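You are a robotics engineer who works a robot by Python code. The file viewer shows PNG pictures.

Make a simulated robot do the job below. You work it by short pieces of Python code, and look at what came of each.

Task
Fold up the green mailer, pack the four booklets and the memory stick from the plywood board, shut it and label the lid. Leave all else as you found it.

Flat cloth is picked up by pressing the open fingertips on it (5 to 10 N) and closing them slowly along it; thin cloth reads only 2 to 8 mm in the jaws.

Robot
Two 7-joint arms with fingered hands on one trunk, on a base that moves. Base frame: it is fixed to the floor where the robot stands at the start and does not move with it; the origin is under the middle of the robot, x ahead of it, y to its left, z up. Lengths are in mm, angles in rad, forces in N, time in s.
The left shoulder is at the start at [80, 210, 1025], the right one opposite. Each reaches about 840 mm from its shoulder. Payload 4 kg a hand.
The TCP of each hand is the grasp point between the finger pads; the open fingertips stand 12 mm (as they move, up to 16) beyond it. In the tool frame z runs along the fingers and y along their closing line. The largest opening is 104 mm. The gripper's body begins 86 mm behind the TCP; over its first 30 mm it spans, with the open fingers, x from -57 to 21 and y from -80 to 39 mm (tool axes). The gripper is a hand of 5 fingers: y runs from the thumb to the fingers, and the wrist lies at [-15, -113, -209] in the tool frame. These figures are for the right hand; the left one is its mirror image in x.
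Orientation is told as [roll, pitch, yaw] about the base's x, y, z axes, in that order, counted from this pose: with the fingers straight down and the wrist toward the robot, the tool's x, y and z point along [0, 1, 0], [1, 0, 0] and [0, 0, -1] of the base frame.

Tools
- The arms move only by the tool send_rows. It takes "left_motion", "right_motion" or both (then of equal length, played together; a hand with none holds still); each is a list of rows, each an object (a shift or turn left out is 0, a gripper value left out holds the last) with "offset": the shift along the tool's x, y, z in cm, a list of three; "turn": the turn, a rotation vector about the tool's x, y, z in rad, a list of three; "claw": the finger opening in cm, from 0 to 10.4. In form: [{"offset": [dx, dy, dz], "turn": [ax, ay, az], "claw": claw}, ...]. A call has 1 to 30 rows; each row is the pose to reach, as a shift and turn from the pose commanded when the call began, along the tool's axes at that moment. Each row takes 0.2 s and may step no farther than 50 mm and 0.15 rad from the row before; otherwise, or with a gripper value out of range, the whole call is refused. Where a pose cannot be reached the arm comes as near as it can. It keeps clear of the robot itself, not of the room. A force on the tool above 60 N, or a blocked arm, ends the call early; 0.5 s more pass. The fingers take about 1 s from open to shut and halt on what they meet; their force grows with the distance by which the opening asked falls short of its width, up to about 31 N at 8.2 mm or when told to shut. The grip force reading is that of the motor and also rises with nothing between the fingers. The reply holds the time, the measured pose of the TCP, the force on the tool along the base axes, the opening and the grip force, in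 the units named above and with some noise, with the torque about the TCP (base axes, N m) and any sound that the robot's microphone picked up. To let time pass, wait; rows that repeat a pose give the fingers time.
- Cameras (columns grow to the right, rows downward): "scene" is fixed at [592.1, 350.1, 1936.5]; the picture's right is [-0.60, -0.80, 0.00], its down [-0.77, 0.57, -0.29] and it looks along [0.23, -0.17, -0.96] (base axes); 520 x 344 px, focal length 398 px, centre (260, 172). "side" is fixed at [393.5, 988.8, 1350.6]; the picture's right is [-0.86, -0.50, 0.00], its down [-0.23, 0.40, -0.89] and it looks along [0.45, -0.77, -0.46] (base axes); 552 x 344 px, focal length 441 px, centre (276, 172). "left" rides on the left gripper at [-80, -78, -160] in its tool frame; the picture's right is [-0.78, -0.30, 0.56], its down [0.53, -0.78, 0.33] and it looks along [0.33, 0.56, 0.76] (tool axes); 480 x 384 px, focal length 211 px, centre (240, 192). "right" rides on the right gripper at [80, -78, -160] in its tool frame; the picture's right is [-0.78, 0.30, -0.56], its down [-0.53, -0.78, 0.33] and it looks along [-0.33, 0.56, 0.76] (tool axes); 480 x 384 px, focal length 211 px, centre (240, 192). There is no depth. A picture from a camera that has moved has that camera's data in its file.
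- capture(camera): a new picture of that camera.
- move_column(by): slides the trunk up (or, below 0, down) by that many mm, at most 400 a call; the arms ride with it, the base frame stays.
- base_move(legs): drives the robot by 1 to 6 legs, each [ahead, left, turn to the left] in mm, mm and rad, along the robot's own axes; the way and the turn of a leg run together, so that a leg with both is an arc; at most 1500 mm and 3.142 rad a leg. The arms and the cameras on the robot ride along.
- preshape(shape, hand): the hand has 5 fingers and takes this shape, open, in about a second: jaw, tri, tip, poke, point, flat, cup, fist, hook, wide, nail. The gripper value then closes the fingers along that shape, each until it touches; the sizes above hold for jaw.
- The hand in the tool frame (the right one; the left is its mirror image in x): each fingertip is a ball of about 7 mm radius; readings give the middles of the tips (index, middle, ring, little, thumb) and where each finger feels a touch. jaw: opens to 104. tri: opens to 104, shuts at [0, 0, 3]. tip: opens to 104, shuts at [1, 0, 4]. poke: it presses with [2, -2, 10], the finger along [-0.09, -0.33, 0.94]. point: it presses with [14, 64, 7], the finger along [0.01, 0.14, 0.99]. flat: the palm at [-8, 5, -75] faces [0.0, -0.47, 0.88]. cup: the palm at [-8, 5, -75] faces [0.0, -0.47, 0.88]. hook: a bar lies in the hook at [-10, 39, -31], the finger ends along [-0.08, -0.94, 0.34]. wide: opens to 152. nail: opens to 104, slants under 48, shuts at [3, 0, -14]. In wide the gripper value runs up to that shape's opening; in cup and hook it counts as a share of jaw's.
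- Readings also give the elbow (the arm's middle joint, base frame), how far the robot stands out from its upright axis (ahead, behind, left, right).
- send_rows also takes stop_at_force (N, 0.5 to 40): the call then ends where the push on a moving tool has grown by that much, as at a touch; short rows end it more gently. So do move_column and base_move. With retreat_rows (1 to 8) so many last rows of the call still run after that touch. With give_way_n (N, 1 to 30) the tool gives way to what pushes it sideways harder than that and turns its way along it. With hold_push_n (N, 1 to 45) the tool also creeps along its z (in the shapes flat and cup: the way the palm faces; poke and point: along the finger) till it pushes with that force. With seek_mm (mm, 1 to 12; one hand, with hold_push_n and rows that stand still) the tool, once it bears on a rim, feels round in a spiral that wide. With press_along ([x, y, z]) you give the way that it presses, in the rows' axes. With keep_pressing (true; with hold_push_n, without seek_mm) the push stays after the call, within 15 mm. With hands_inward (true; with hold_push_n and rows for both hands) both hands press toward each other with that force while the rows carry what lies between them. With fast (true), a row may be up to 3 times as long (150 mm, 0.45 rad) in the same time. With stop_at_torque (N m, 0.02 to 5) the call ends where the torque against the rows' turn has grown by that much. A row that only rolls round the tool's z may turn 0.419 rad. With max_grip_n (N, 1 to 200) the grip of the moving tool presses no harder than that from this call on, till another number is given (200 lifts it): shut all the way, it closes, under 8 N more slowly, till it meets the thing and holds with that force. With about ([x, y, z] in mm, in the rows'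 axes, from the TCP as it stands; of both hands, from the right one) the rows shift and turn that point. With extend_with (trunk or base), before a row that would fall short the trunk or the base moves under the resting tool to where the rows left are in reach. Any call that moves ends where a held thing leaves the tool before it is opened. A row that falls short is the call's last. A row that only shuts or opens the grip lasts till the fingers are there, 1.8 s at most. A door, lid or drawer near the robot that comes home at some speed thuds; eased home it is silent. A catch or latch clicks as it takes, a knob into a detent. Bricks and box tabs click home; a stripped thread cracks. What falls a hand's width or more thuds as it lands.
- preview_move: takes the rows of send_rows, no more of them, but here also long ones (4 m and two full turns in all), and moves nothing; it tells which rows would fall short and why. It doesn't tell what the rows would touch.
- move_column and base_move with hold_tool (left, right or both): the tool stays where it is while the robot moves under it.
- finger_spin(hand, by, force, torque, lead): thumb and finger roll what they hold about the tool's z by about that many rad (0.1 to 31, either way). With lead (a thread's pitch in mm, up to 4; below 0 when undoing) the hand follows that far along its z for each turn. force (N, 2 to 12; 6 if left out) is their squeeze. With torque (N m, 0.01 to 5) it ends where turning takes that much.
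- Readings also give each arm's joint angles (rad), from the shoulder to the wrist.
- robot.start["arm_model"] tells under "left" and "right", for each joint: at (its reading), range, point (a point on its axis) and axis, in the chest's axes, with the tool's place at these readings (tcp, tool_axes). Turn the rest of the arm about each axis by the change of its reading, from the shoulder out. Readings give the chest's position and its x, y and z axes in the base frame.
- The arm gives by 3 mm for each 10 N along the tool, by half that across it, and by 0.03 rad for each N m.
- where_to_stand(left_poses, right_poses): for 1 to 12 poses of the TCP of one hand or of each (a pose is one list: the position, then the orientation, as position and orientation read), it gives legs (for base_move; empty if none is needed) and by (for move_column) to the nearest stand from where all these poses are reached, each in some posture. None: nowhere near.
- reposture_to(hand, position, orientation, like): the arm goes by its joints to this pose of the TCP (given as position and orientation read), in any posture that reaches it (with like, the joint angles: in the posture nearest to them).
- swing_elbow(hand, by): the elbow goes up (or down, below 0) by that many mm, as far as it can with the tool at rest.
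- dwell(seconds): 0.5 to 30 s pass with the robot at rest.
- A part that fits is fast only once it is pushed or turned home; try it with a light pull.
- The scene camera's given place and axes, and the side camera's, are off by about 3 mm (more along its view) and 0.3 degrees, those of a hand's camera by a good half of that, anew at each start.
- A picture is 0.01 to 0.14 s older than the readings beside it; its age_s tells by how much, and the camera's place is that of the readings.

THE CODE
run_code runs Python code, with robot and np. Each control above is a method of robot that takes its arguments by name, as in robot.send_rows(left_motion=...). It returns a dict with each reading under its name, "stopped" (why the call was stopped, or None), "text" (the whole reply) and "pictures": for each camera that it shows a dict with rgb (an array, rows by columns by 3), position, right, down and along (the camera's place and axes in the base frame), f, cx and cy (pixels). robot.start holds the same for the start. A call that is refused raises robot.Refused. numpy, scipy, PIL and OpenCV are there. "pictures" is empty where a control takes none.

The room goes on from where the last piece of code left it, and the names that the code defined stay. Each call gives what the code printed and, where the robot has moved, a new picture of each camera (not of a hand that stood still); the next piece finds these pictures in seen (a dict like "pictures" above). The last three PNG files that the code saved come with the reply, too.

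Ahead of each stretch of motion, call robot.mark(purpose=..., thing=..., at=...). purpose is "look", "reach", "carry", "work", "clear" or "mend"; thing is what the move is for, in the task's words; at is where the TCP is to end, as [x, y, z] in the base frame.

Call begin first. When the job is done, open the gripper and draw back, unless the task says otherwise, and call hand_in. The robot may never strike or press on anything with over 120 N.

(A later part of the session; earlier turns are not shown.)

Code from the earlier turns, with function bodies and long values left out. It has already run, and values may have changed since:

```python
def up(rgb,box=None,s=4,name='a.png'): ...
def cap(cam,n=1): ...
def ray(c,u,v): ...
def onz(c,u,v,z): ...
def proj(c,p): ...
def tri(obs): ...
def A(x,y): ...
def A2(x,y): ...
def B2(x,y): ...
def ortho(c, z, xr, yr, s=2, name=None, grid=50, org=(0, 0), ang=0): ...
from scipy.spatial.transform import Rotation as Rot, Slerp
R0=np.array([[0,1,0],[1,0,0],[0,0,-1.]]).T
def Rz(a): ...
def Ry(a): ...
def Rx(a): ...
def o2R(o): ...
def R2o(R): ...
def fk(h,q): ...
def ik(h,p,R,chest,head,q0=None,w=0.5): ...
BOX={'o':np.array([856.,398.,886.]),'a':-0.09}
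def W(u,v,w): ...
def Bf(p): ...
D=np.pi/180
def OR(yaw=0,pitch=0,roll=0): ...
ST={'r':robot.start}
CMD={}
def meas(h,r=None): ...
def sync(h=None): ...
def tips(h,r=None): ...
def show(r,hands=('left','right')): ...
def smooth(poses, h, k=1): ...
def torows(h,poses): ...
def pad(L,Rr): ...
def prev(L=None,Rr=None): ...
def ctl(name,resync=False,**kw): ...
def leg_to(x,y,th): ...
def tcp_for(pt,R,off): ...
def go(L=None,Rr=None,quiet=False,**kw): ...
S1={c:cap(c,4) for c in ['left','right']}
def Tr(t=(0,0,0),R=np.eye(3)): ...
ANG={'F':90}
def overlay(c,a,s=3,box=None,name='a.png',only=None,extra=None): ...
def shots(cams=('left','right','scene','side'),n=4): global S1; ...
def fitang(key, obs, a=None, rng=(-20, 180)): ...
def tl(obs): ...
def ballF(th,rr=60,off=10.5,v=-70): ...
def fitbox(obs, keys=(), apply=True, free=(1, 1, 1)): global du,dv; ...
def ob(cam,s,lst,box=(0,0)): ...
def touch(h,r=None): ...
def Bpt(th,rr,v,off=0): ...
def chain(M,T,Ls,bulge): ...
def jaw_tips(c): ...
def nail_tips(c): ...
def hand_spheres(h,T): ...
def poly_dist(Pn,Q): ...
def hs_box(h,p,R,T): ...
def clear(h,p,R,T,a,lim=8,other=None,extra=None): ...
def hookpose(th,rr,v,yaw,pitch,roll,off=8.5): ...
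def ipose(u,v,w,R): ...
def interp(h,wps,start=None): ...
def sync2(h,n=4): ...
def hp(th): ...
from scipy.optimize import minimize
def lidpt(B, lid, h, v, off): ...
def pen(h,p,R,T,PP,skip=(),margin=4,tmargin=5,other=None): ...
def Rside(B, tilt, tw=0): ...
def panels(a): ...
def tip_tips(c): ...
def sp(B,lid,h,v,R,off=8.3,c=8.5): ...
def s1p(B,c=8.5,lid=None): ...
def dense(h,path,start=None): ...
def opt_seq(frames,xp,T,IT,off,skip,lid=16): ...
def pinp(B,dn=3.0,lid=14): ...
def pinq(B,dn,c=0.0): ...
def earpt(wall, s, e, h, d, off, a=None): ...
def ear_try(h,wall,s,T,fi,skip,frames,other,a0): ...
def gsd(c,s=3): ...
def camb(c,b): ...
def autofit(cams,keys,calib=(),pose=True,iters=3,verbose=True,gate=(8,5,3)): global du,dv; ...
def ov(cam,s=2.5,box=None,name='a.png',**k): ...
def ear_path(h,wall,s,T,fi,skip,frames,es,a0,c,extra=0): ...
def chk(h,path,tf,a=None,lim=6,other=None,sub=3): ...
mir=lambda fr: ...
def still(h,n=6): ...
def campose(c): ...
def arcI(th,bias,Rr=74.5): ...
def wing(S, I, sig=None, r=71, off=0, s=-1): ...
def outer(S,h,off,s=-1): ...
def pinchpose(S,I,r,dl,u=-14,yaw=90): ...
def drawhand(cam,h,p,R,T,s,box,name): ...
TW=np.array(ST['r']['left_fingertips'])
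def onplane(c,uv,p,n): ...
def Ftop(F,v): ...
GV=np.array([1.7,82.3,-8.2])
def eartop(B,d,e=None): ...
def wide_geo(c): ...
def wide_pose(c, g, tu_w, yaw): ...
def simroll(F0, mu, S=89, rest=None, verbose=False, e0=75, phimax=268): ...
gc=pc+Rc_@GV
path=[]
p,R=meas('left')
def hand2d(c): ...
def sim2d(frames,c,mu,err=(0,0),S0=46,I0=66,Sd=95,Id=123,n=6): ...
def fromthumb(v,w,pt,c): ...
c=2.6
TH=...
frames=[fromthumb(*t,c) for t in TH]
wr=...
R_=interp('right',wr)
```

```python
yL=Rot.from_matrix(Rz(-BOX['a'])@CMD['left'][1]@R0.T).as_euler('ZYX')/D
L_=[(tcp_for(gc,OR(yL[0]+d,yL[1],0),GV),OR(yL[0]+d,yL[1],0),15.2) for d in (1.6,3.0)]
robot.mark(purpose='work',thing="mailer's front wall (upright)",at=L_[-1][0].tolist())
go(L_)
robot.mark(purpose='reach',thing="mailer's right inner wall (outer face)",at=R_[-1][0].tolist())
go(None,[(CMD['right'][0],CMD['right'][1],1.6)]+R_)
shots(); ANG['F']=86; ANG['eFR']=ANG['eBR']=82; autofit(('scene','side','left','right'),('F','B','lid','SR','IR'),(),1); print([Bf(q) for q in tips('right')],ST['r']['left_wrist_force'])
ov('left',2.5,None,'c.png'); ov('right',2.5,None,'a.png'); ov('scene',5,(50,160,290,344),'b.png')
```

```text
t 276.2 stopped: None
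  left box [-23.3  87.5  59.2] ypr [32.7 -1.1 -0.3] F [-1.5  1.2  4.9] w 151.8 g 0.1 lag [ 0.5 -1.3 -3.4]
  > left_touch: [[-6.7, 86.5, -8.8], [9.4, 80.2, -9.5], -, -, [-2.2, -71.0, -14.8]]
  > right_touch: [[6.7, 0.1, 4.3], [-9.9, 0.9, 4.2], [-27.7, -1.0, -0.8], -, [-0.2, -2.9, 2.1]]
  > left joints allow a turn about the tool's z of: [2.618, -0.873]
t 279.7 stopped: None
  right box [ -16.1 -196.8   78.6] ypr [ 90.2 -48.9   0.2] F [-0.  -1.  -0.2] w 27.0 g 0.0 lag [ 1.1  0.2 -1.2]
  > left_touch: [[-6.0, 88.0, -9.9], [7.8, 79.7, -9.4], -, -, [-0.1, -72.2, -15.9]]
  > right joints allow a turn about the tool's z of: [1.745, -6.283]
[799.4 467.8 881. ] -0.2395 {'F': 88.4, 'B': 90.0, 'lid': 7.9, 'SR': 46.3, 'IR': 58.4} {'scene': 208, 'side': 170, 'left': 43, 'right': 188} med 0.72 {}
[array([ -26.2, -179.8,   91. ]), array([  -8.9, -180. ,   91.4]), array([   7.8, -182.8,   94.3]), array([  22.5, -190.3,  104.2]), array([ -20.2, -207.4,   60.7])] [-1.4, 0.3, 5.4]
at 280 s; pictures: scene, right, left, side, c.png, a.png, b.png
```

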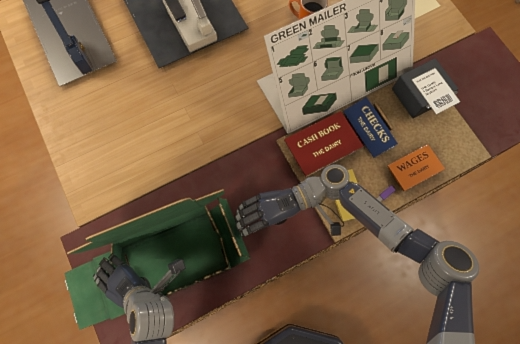

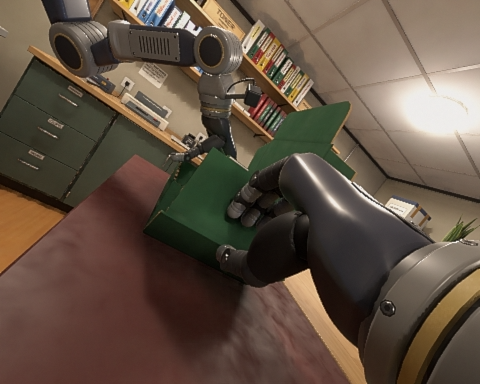

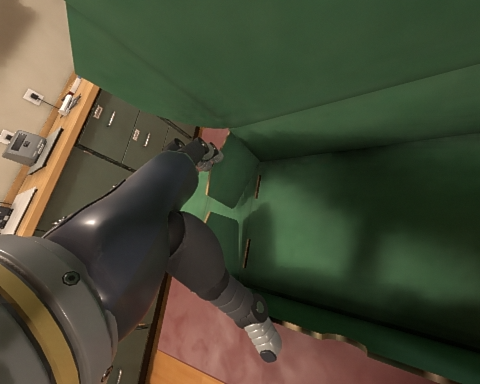

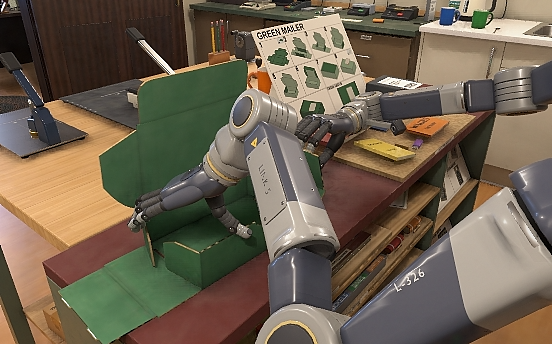

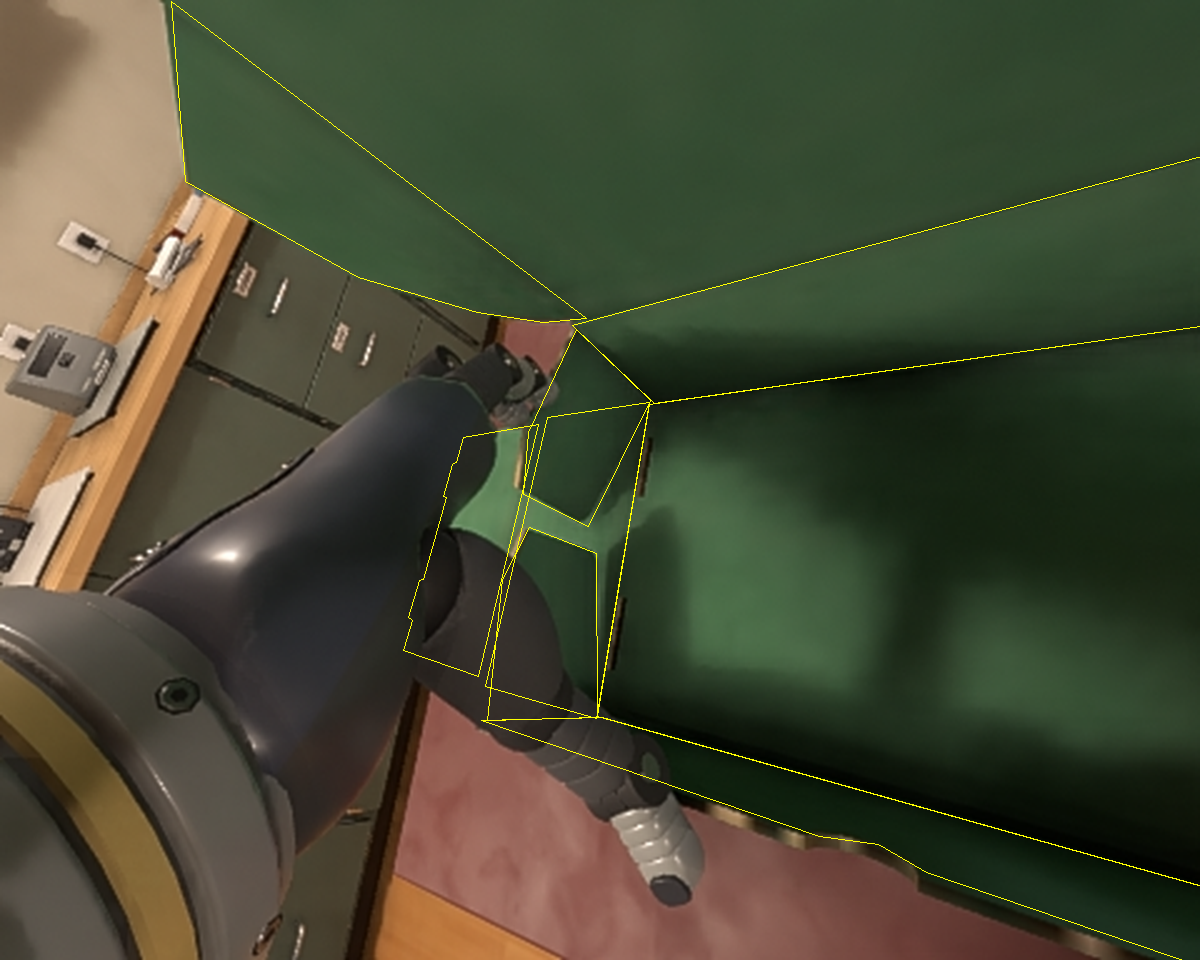

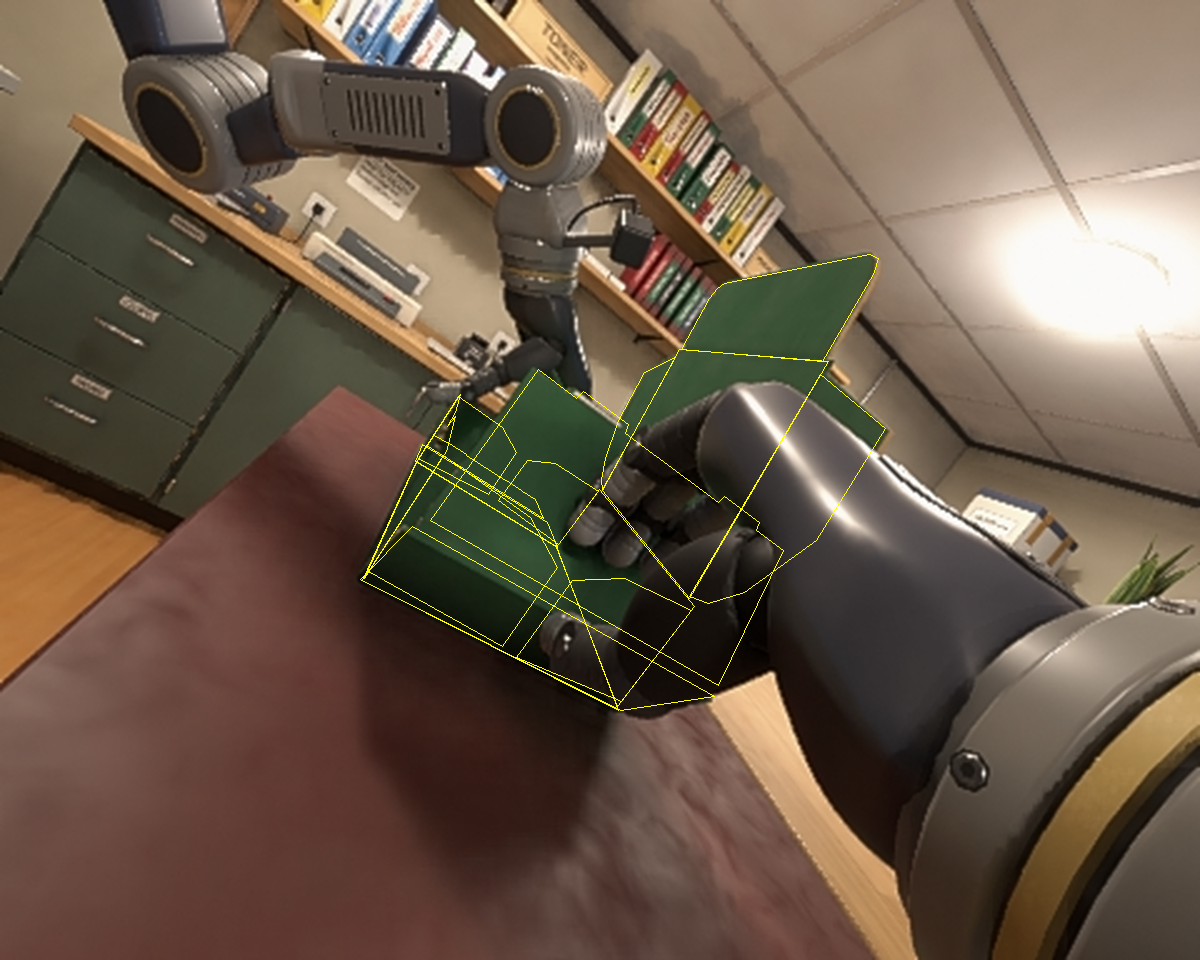

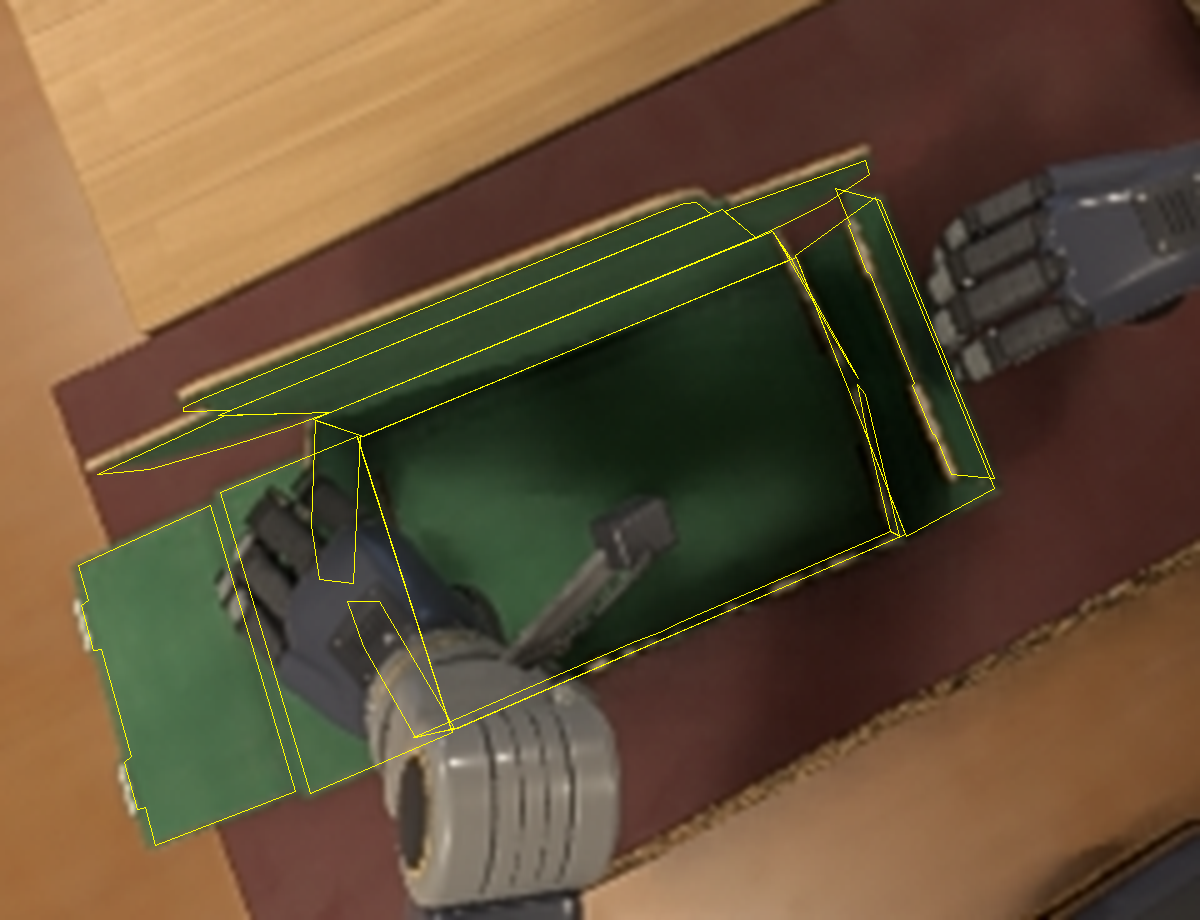

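```python
ANG['F']=85.5; ANG['B']=89.3
fk_=[(W(-15,v,w-0.7),OR(91,pt,0),2.6) for v,w,pt in frames]
path=dense('right',fk_[1:10]); print(len(path))
robot.mark(purpose='work',thing="mailer's right inner wall (roll over the ears)",at=path[-1][0].tolist())
go(None,path)
shots(); ANG.update(SR=89,IR=130,eFR=90,eBR=90); print([Bf(q) for q in tips('right')],ST['r']['left_wrist_force'])
ov('right',2.5,None,'a.png'); ov('scene',5,(50,160,290,344),'b.png'); ov('side',5,(170,110,370,290),'c.png')
```

```text
12
t 282.5 stopped: None
  right box [ -14.2 -110.7   69.1] ypr [90.6 -5.1 -0.2] F [0.  0.3 6.3] w 27.5 g 0.1 lag [-0.8 -1.4 -4.3]
  > left_touch: [[-5.6, 87.5, -10.3], [7.3, 80.1, -9.0], -, -, [-3.0, -72.3, -15.8]]
  > right_touch: [-, [-10.7, 17.9, 11.7], -, -, -]
  > right joints allow a turn about the tool's z of: [0.698, -1.047]
[array([-20.7, -90.3,  66.6]), array([ -3.4, -89.9,  67.1]), array([ 13.3, -89.7,  71.1]), array([ 27.9, -88.1,  83.6]), array([ -14.2, -131.1,   63.9])] [-1.6, 0.9, 5.6]
at 283 s; pictures: scene, right, side, a.png, b.png, c.png
```

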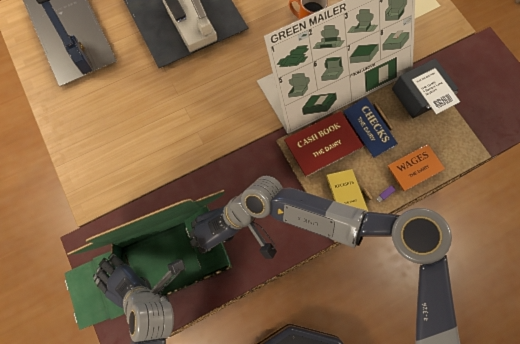

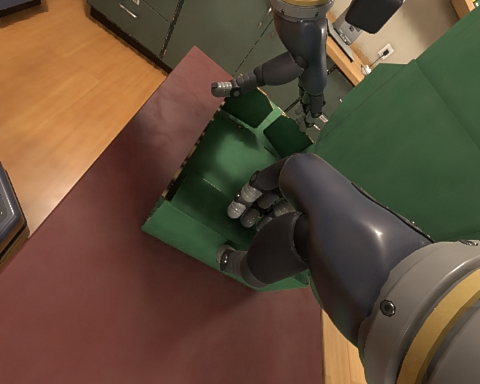

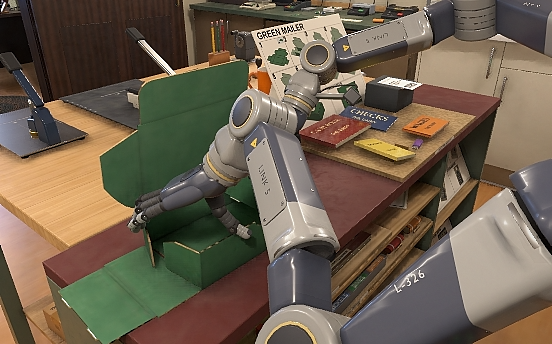

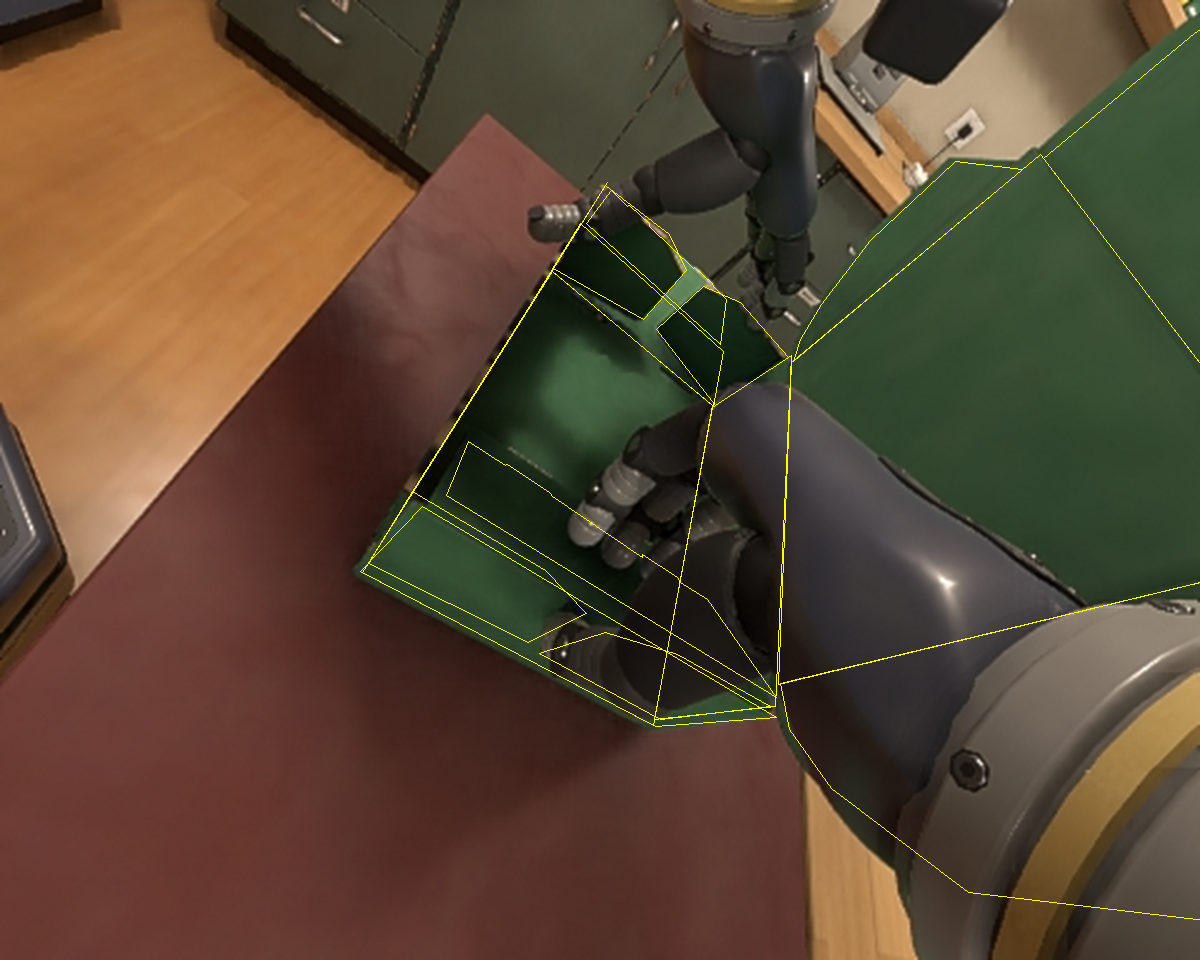

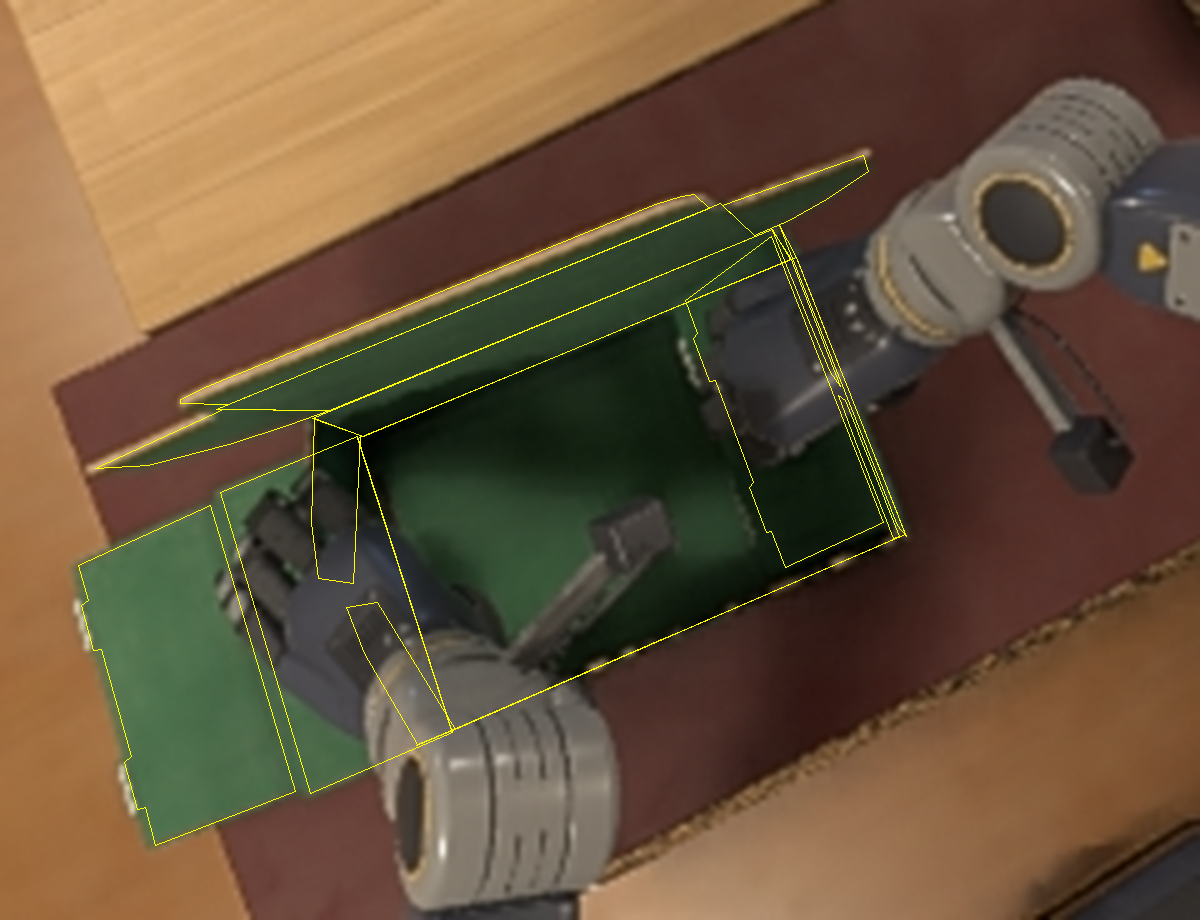

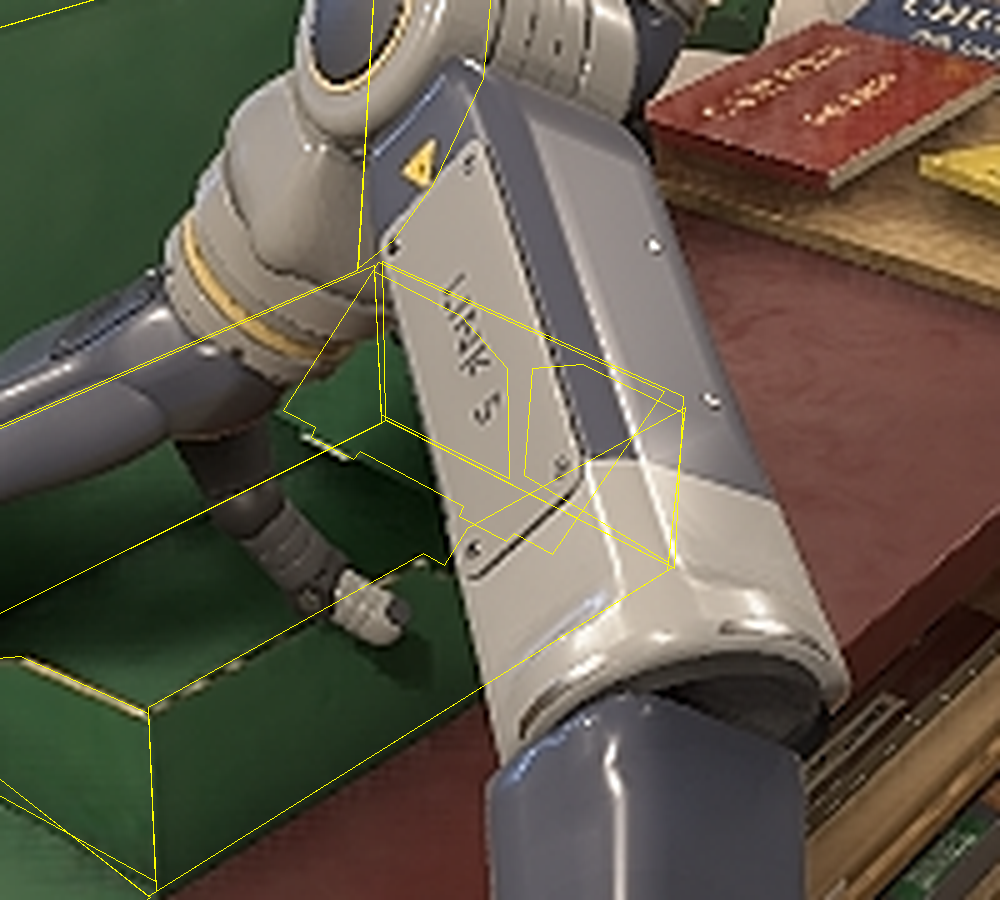

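```python
shots(('right','scene','side'),10)
def gam(rgb,g=0.55): return (255*(np.asarray(rgb)/255.)**g).astype(np.uint8)
up(gam(S1['right']['rgb']),(135,150,255,270),9,'a.png'); up(gam(S1['scene']['rgb']),(175,195,245,285),11,'b.png'); up(gam(S1['right']['rgb']),(240,230,330,310),10,'c.png')
print(ST['r']['right_moment'],ST['r']['right_wrist_force'])
```

```text
[0.07, -0.08, 0.03] [0.1, 0.3, 6.3]
at 283 s; pictures: a.png, b.png, c.png
```

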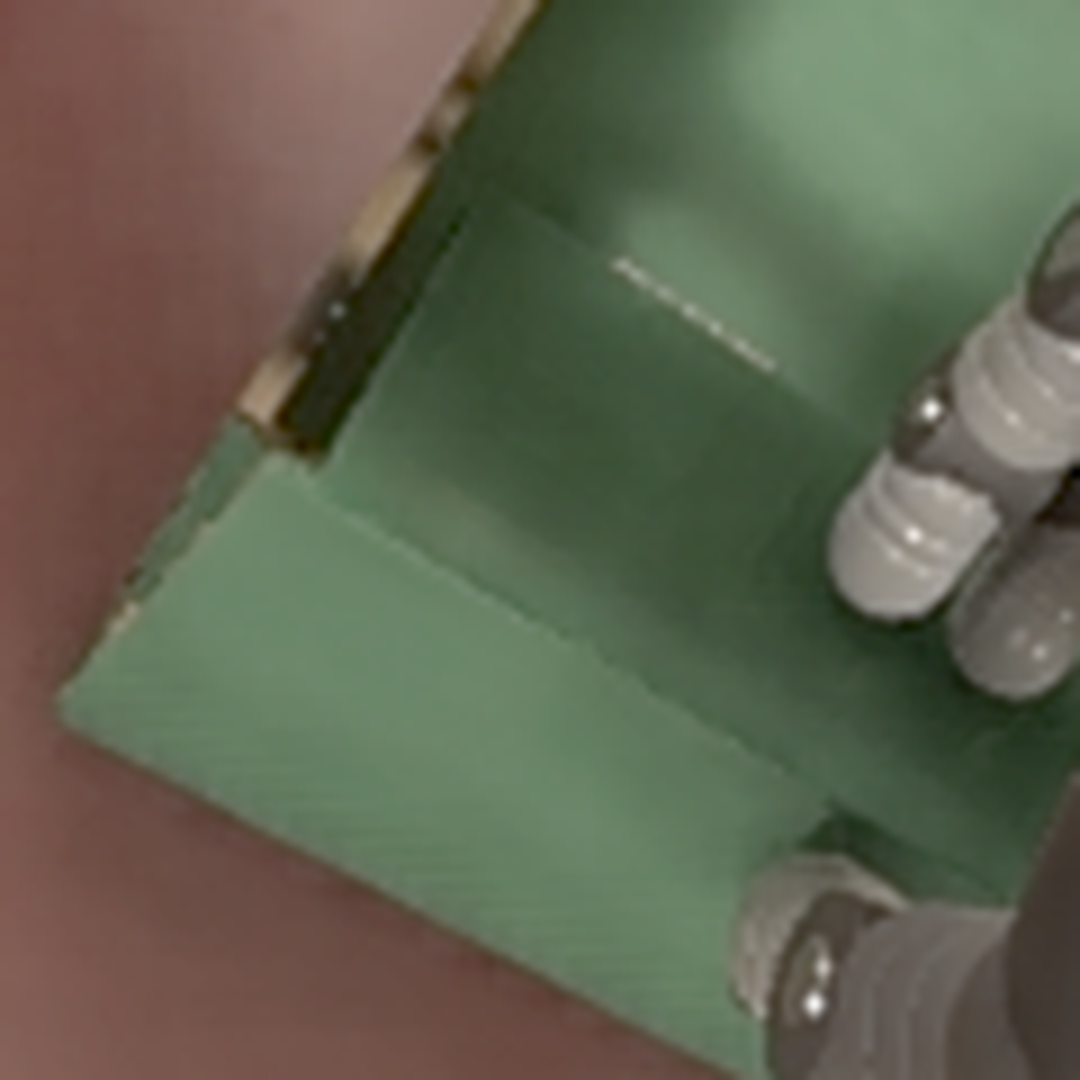

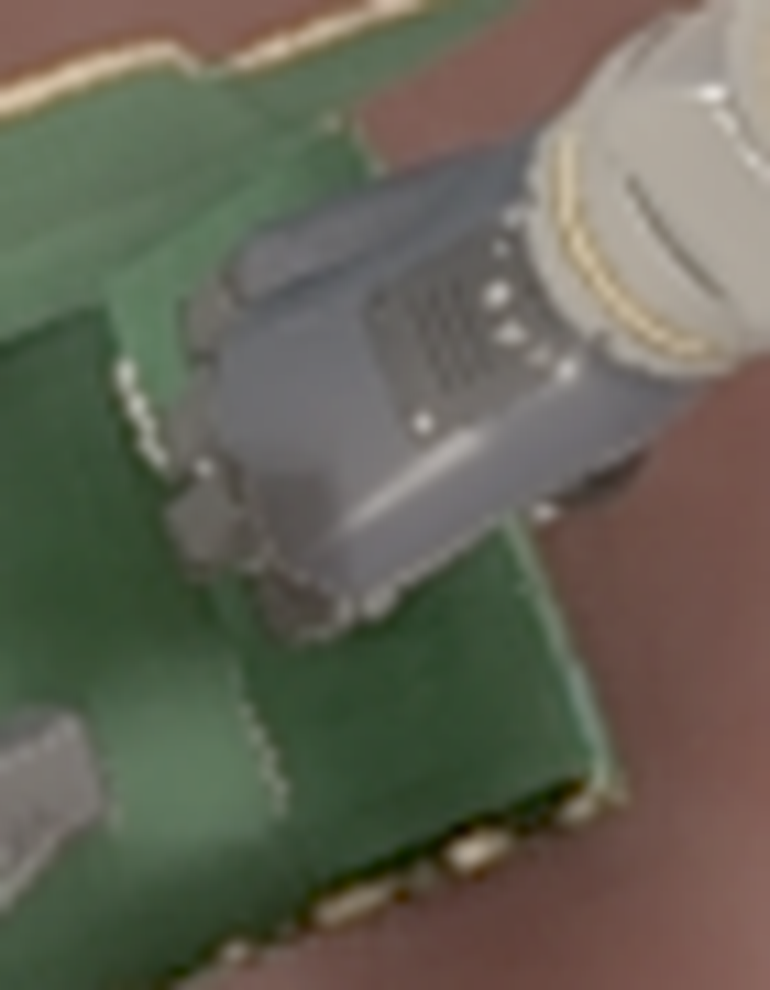

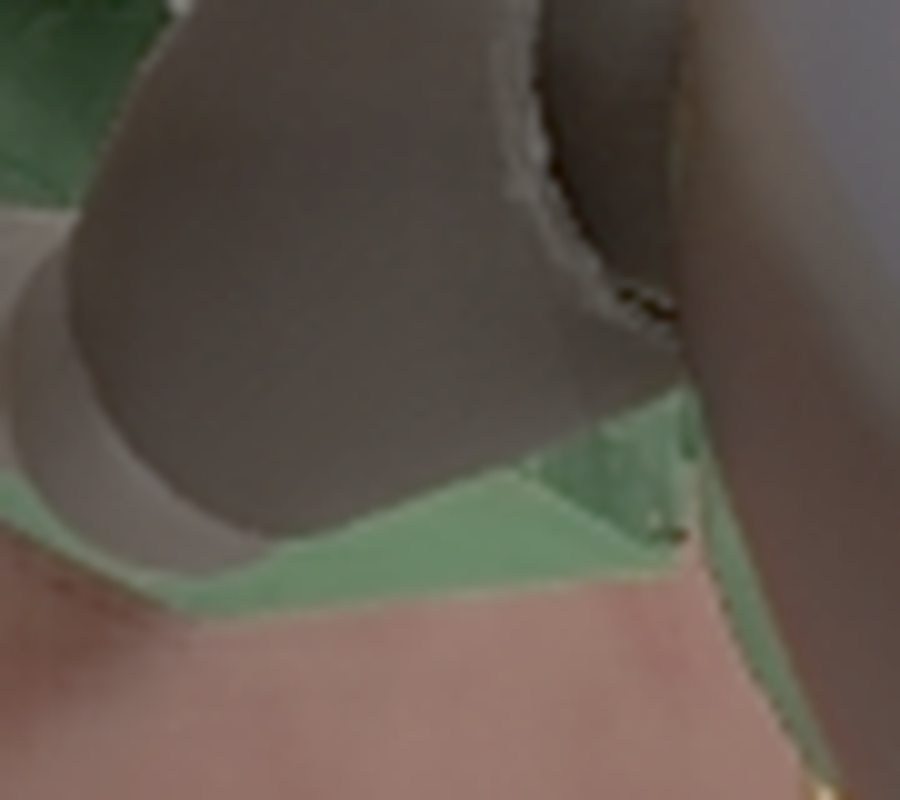

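```python
path=dense('right',[(W(-15,v,w-0.7),OR(91,pt,0),2.6) for v,w,pt in [fromthumb(*t,2.6) for t in [(-132.8,58,0),(-133,53,4),(-133,46,6),(-133,39,6)]]])
robot.mark(purpose='work',thing="mailer's right inner wall (roll down)",at=path[-1][0].tolist())
go(None,path,stop_at_force=8)
shots(); ANG.update(SR=89,IR=150); print([Bf(q) for q in tips('right')],ST['r']['left_wrist_force'])
S1['right']['rgb']=gam(S1['right']['rgb']); ov('right',4,(120,60,360,320),'a.png'); S1['scene']['rgb']=gam(S1['scene']['rgb']); ov('scene',5,(50,160,290,344),'b.png')
```

```text
t 284.1 stopped: None
  right box [ -14.5 -110.    38.6] ypr [90.4  6.2 -0.1] F [-0.4  1.1  1.4] w 24.6 g 0.0 lag [-0.5 -2.2  0.3]
  > left_touch: [[-6.3, 86.3, -9.6], [8.8, 80.1, -8.3], -, -, [-2.0, -72.4, -16.3]]
  > right_touch: [[5.4, 15.3, 7.7], [-11.2, 14.7, 7.2], -, -, [0.1, -14.2, 2.1]]
  > right joints allow a turn about the tool's z of: [0.524, -0.698]
[array([-21.1, -90.7,  30.8]), array([ -3.7, -90. ,  32.5]), array([ 13. , -89.1,  36.5]), array([ 27.7, -85. ,  48.4]), array([ -14.5, -131. ,   37.5])] [-1.9, -0.3, 4.5]
at 284 s; pictures: scene, right, side, a.png, b.png
```

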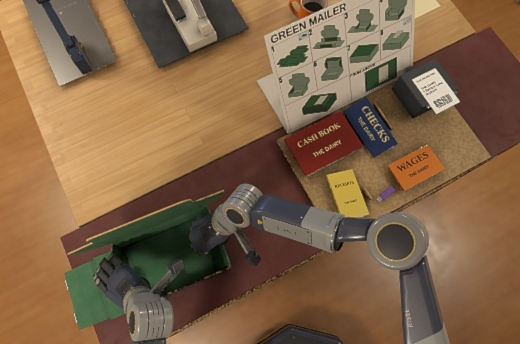

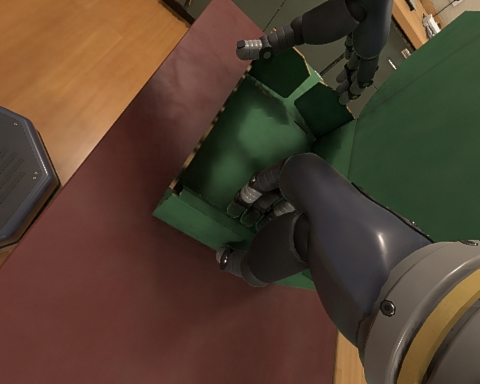

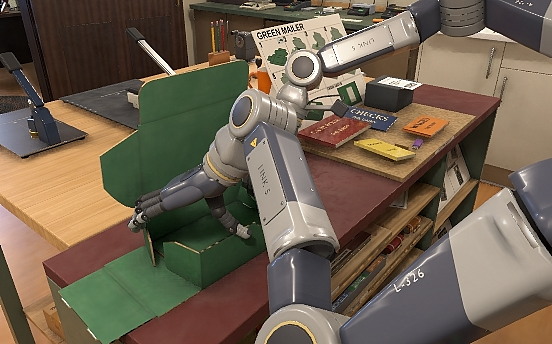

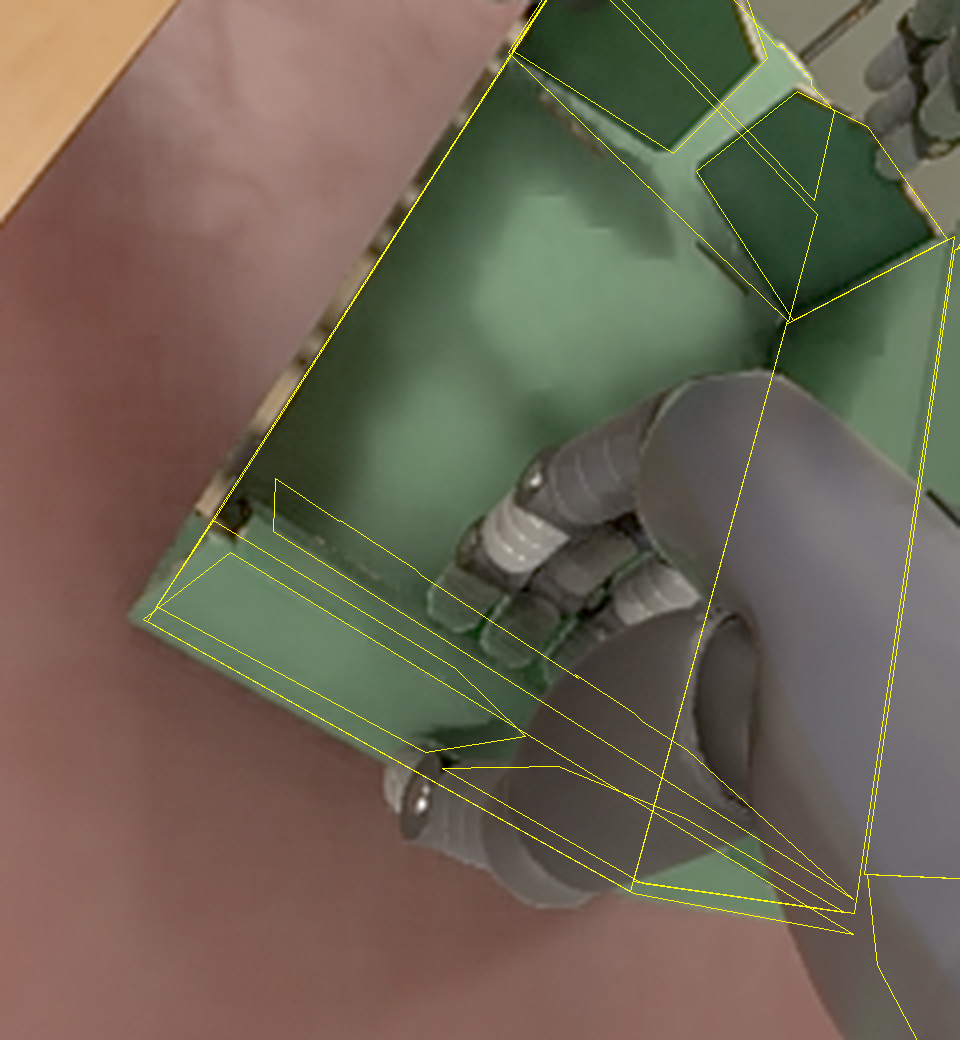

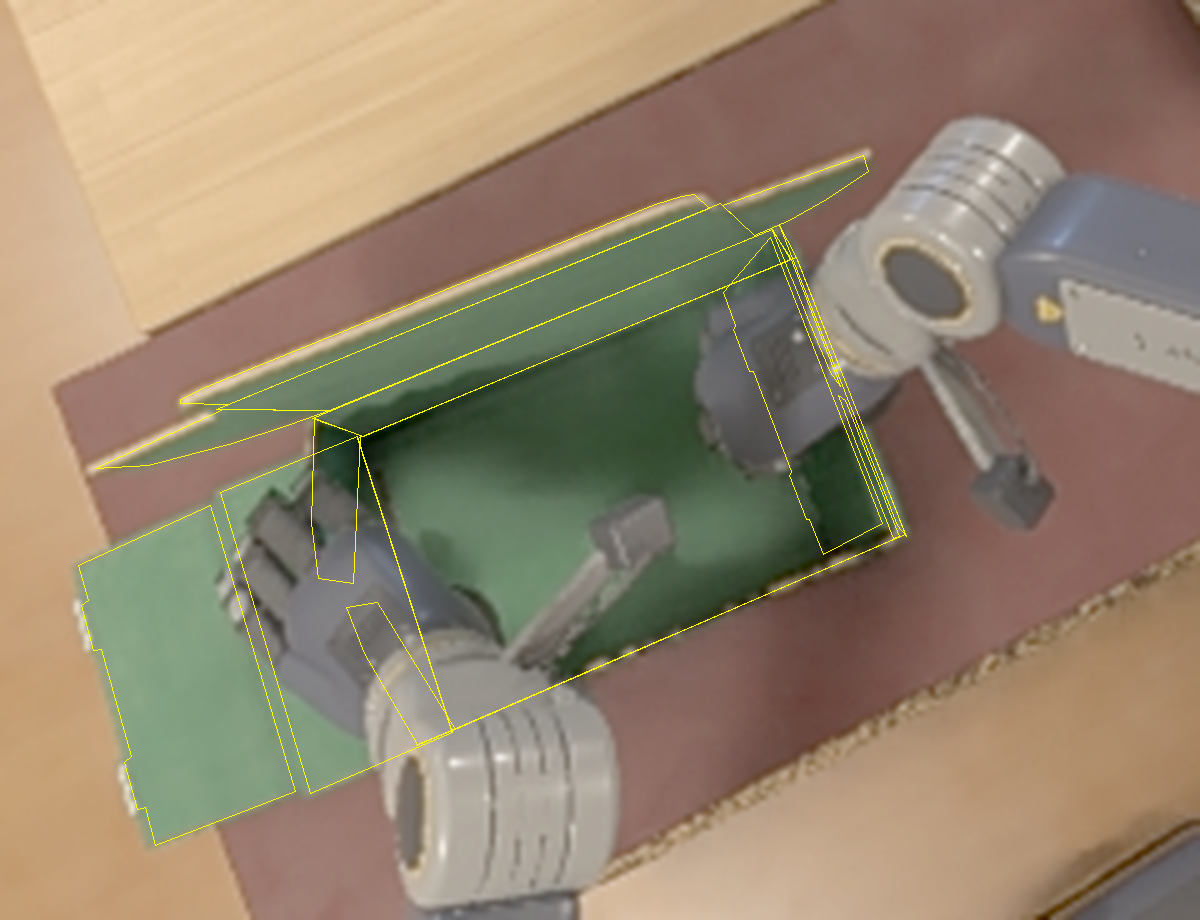

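```python
path=[(W(-15,-114.5,37),OR(91,5,0),2.1),(W(-15,-117,35),OR(91.5,4,0),1.6),(W(-15,-119,33.5),OR(92,3,0),1.1),(W(-15,-120.5,32.5),OR(92,2,0),0.6),(W(-15,-121,32),OR(92,2,0),0.6),(W(-15,-121,32),OR(92,2,0),0.6)]
robot.mark(purpose='work',thing="mailer's right inner wall (tabs into slots)",at=path[-1][0].tolist())
go(None,path,max_grip_n=8)
shots(); ANG.update(SR=90,IR=175); print([Bf(q) for q in tips('right')],ST['r']['left_wrist_force'])
S1['right']['rgb']=gam(S1['right']['rgb']); ov('right',4,(120,60,360,320),'a.png'); S1['scene']['rgb']=gam(S1['scene']['rgb']); ov('scene',5,(50,160,290,344),'b.png')
```

```text
t 285.6 stopped: None
  right box [ -15.8 -117.5   36.6] ypr [91.6  1.7 -0.1] F [1.2 7.6 8.7] w 21.2 g 8.0 lag [ 0.8 -3.5 -4.6]
  > left_touch: [[-6.2, 87.1, -10.1], [8.3, 79.2, -8.6], -, -, [-2.6, -72.4, -15.9]]
  > right_touch: [[6.1, 14.9, 6.0], [-10.9, 14.4, 5.6], [-27.9, 11.9, 2.1], -, [0.2, -10.4, 2.5]]
  > right joints allow a turn about the tool's z of: [0.698, -0.873]
[array([-22.2, -98.8,  32.3]), array([ -5.3, -98.3,  32.2]), array([  11.1, -100.1,   35.9]), array([  26.4, -101.2,   48.1]), array([ -15.4, -133.9,   34.7])] [-1.0, -1.1, 3.8]
at 286 s; pictures: scene, right, side, a.png, b.png
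```

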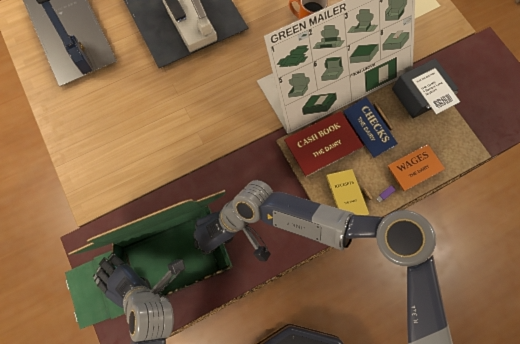

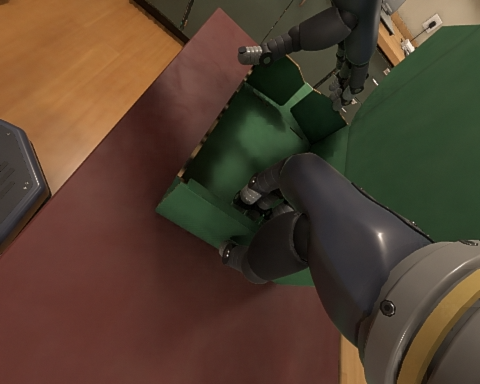

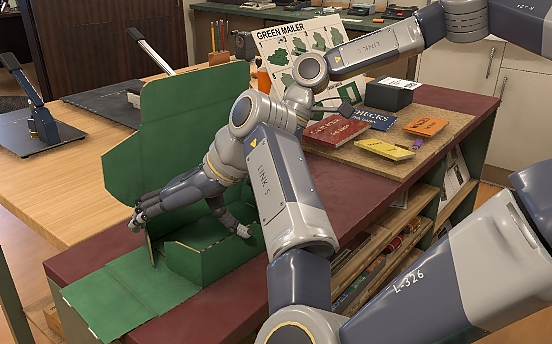

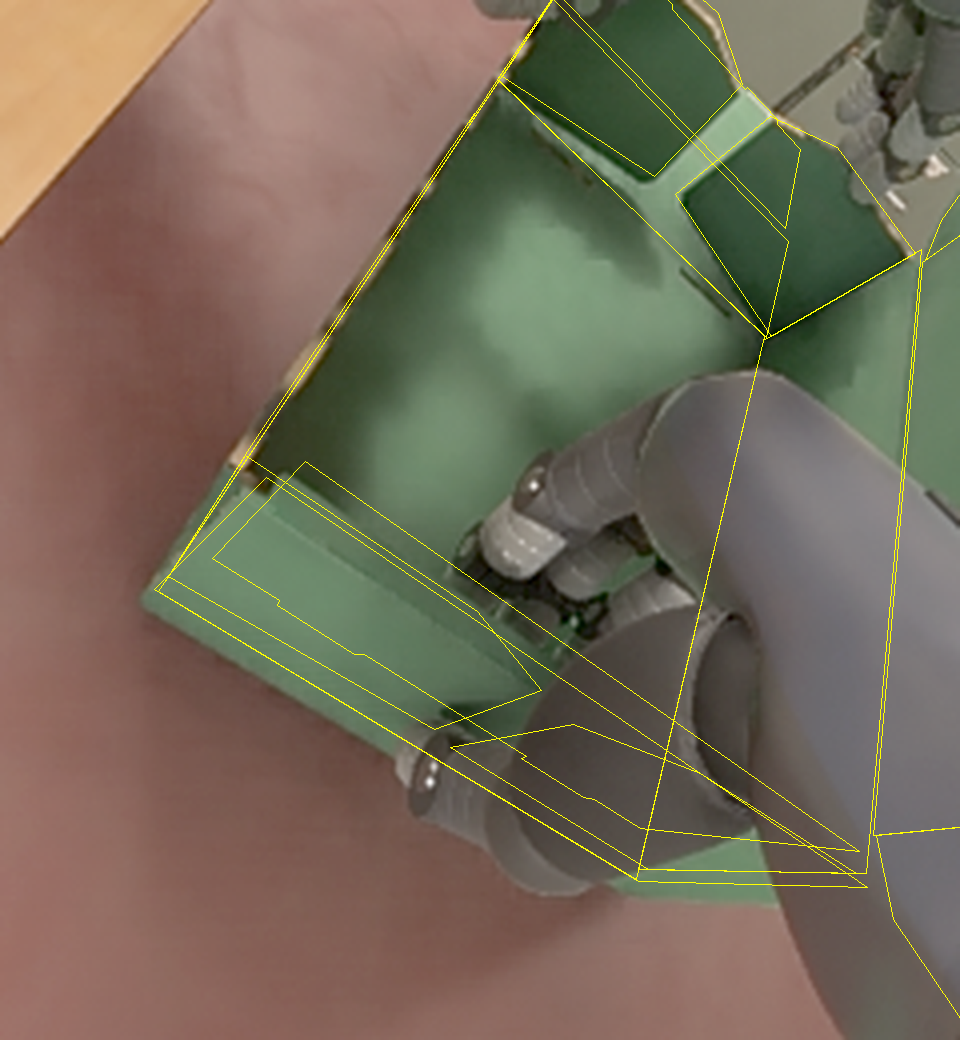

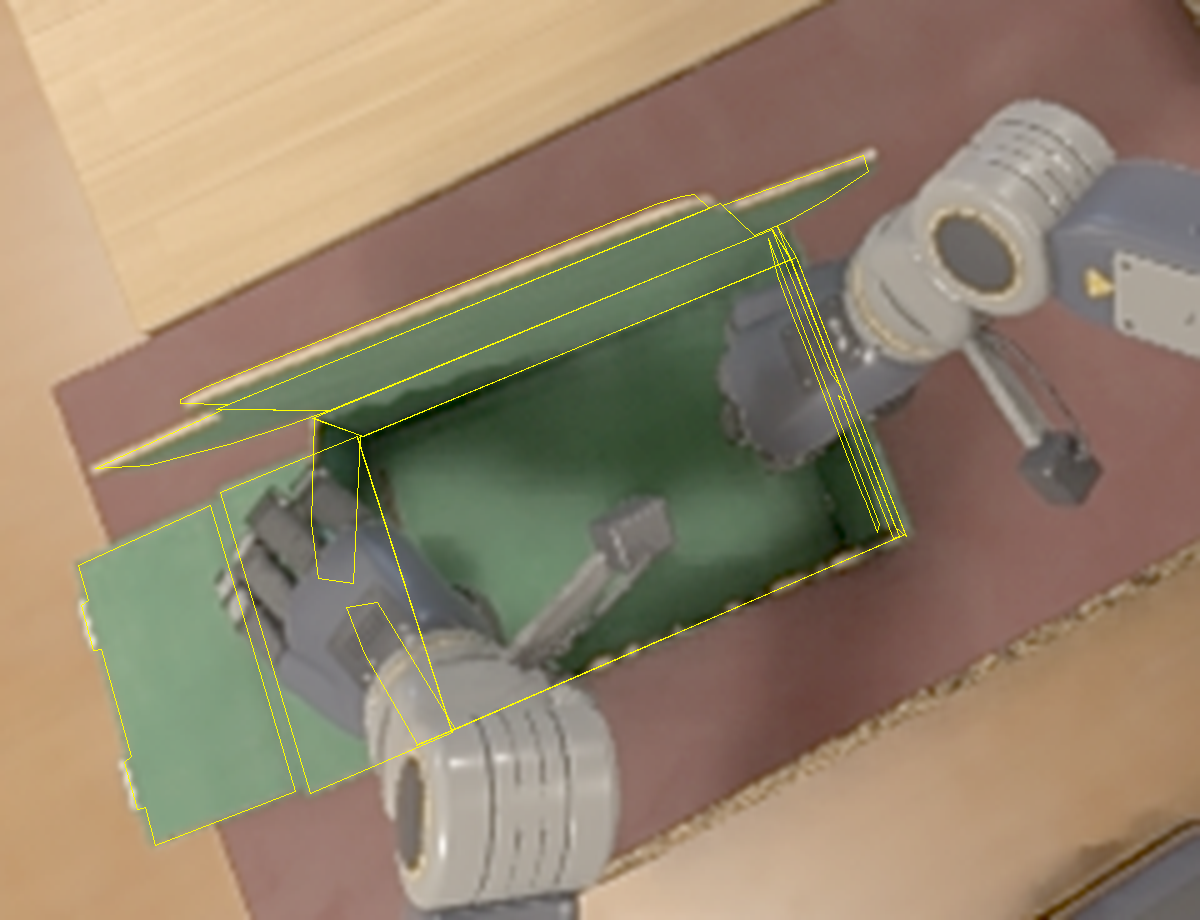

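```python
path=[(W(-15.5,-118,36.5),OR(92,0,0),0.6),(W(-15.5,-118,37.5),OR(92,-2.5,0),0.3),(W(-15.5,-118.5,38),OR(92,-4,0),0),(W(-15.5,-119,38),OR(92,-4,0),0),(W(-15.5,-119,38),OR(92,-4,0),0)]
go(None,path,max_grip_n=20)
shots(); print([Bf(q) for q in tips('right')],ST['r']['left_wrist_force'])
autofit(('scene','side','left'),('F','B','lid'),(),1)
S1['right']['rgb']=gam(S1['right']['rgb']); ov('right',4,(120,60,360,320),'a.png'); S1['scene']['rgb']=gam(S1['scene']['rgb']); ov('scene',5,(50,160,290,344),'b.png')
```

```text
t 286.7 stopped: None
  right box [ -15.6 -118.6   37.9] ypr [91.8 -3.7  0. ] F [-0.   1.   0.4] w 18.8 g 19.7 lag [ 0.1 -0.4  0.1]
  > left_touch: [[-6.9, 87.0, -10.0], [7.1, 79.4, -9.3], -, -, [-1.5, -71.3, -16.2]]
  > right_touch: [[6.9, 13.5, 5.1], [-10.3, 12.3, 3.9], [-26.9, 12.4, 1.7], -, [0.0, -8.3, 2.1]]
  > right joints allow a turn about the tool's z of: [0.698, -0.873]
[array([ -23.2, -101.1,   34.8]), array([  -3.9, -101. ,   36. ]), array([  11.2, -101.9,   38.5]), array([  26.5, -103.6,   50.3]), array([ -14.3, -133. ,   34.3])] [-1.7, -1.5, 4.5]
[799.9 464.7 881. ] -0.2355 {'F': 87.0, 'B': 89.9, 'lid': 9.9} {'scene': 196, 'side': 148, 'left': 43} med 0.74 {}
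at 287 s; pictures: scene, right, side, a.png, b.png
```

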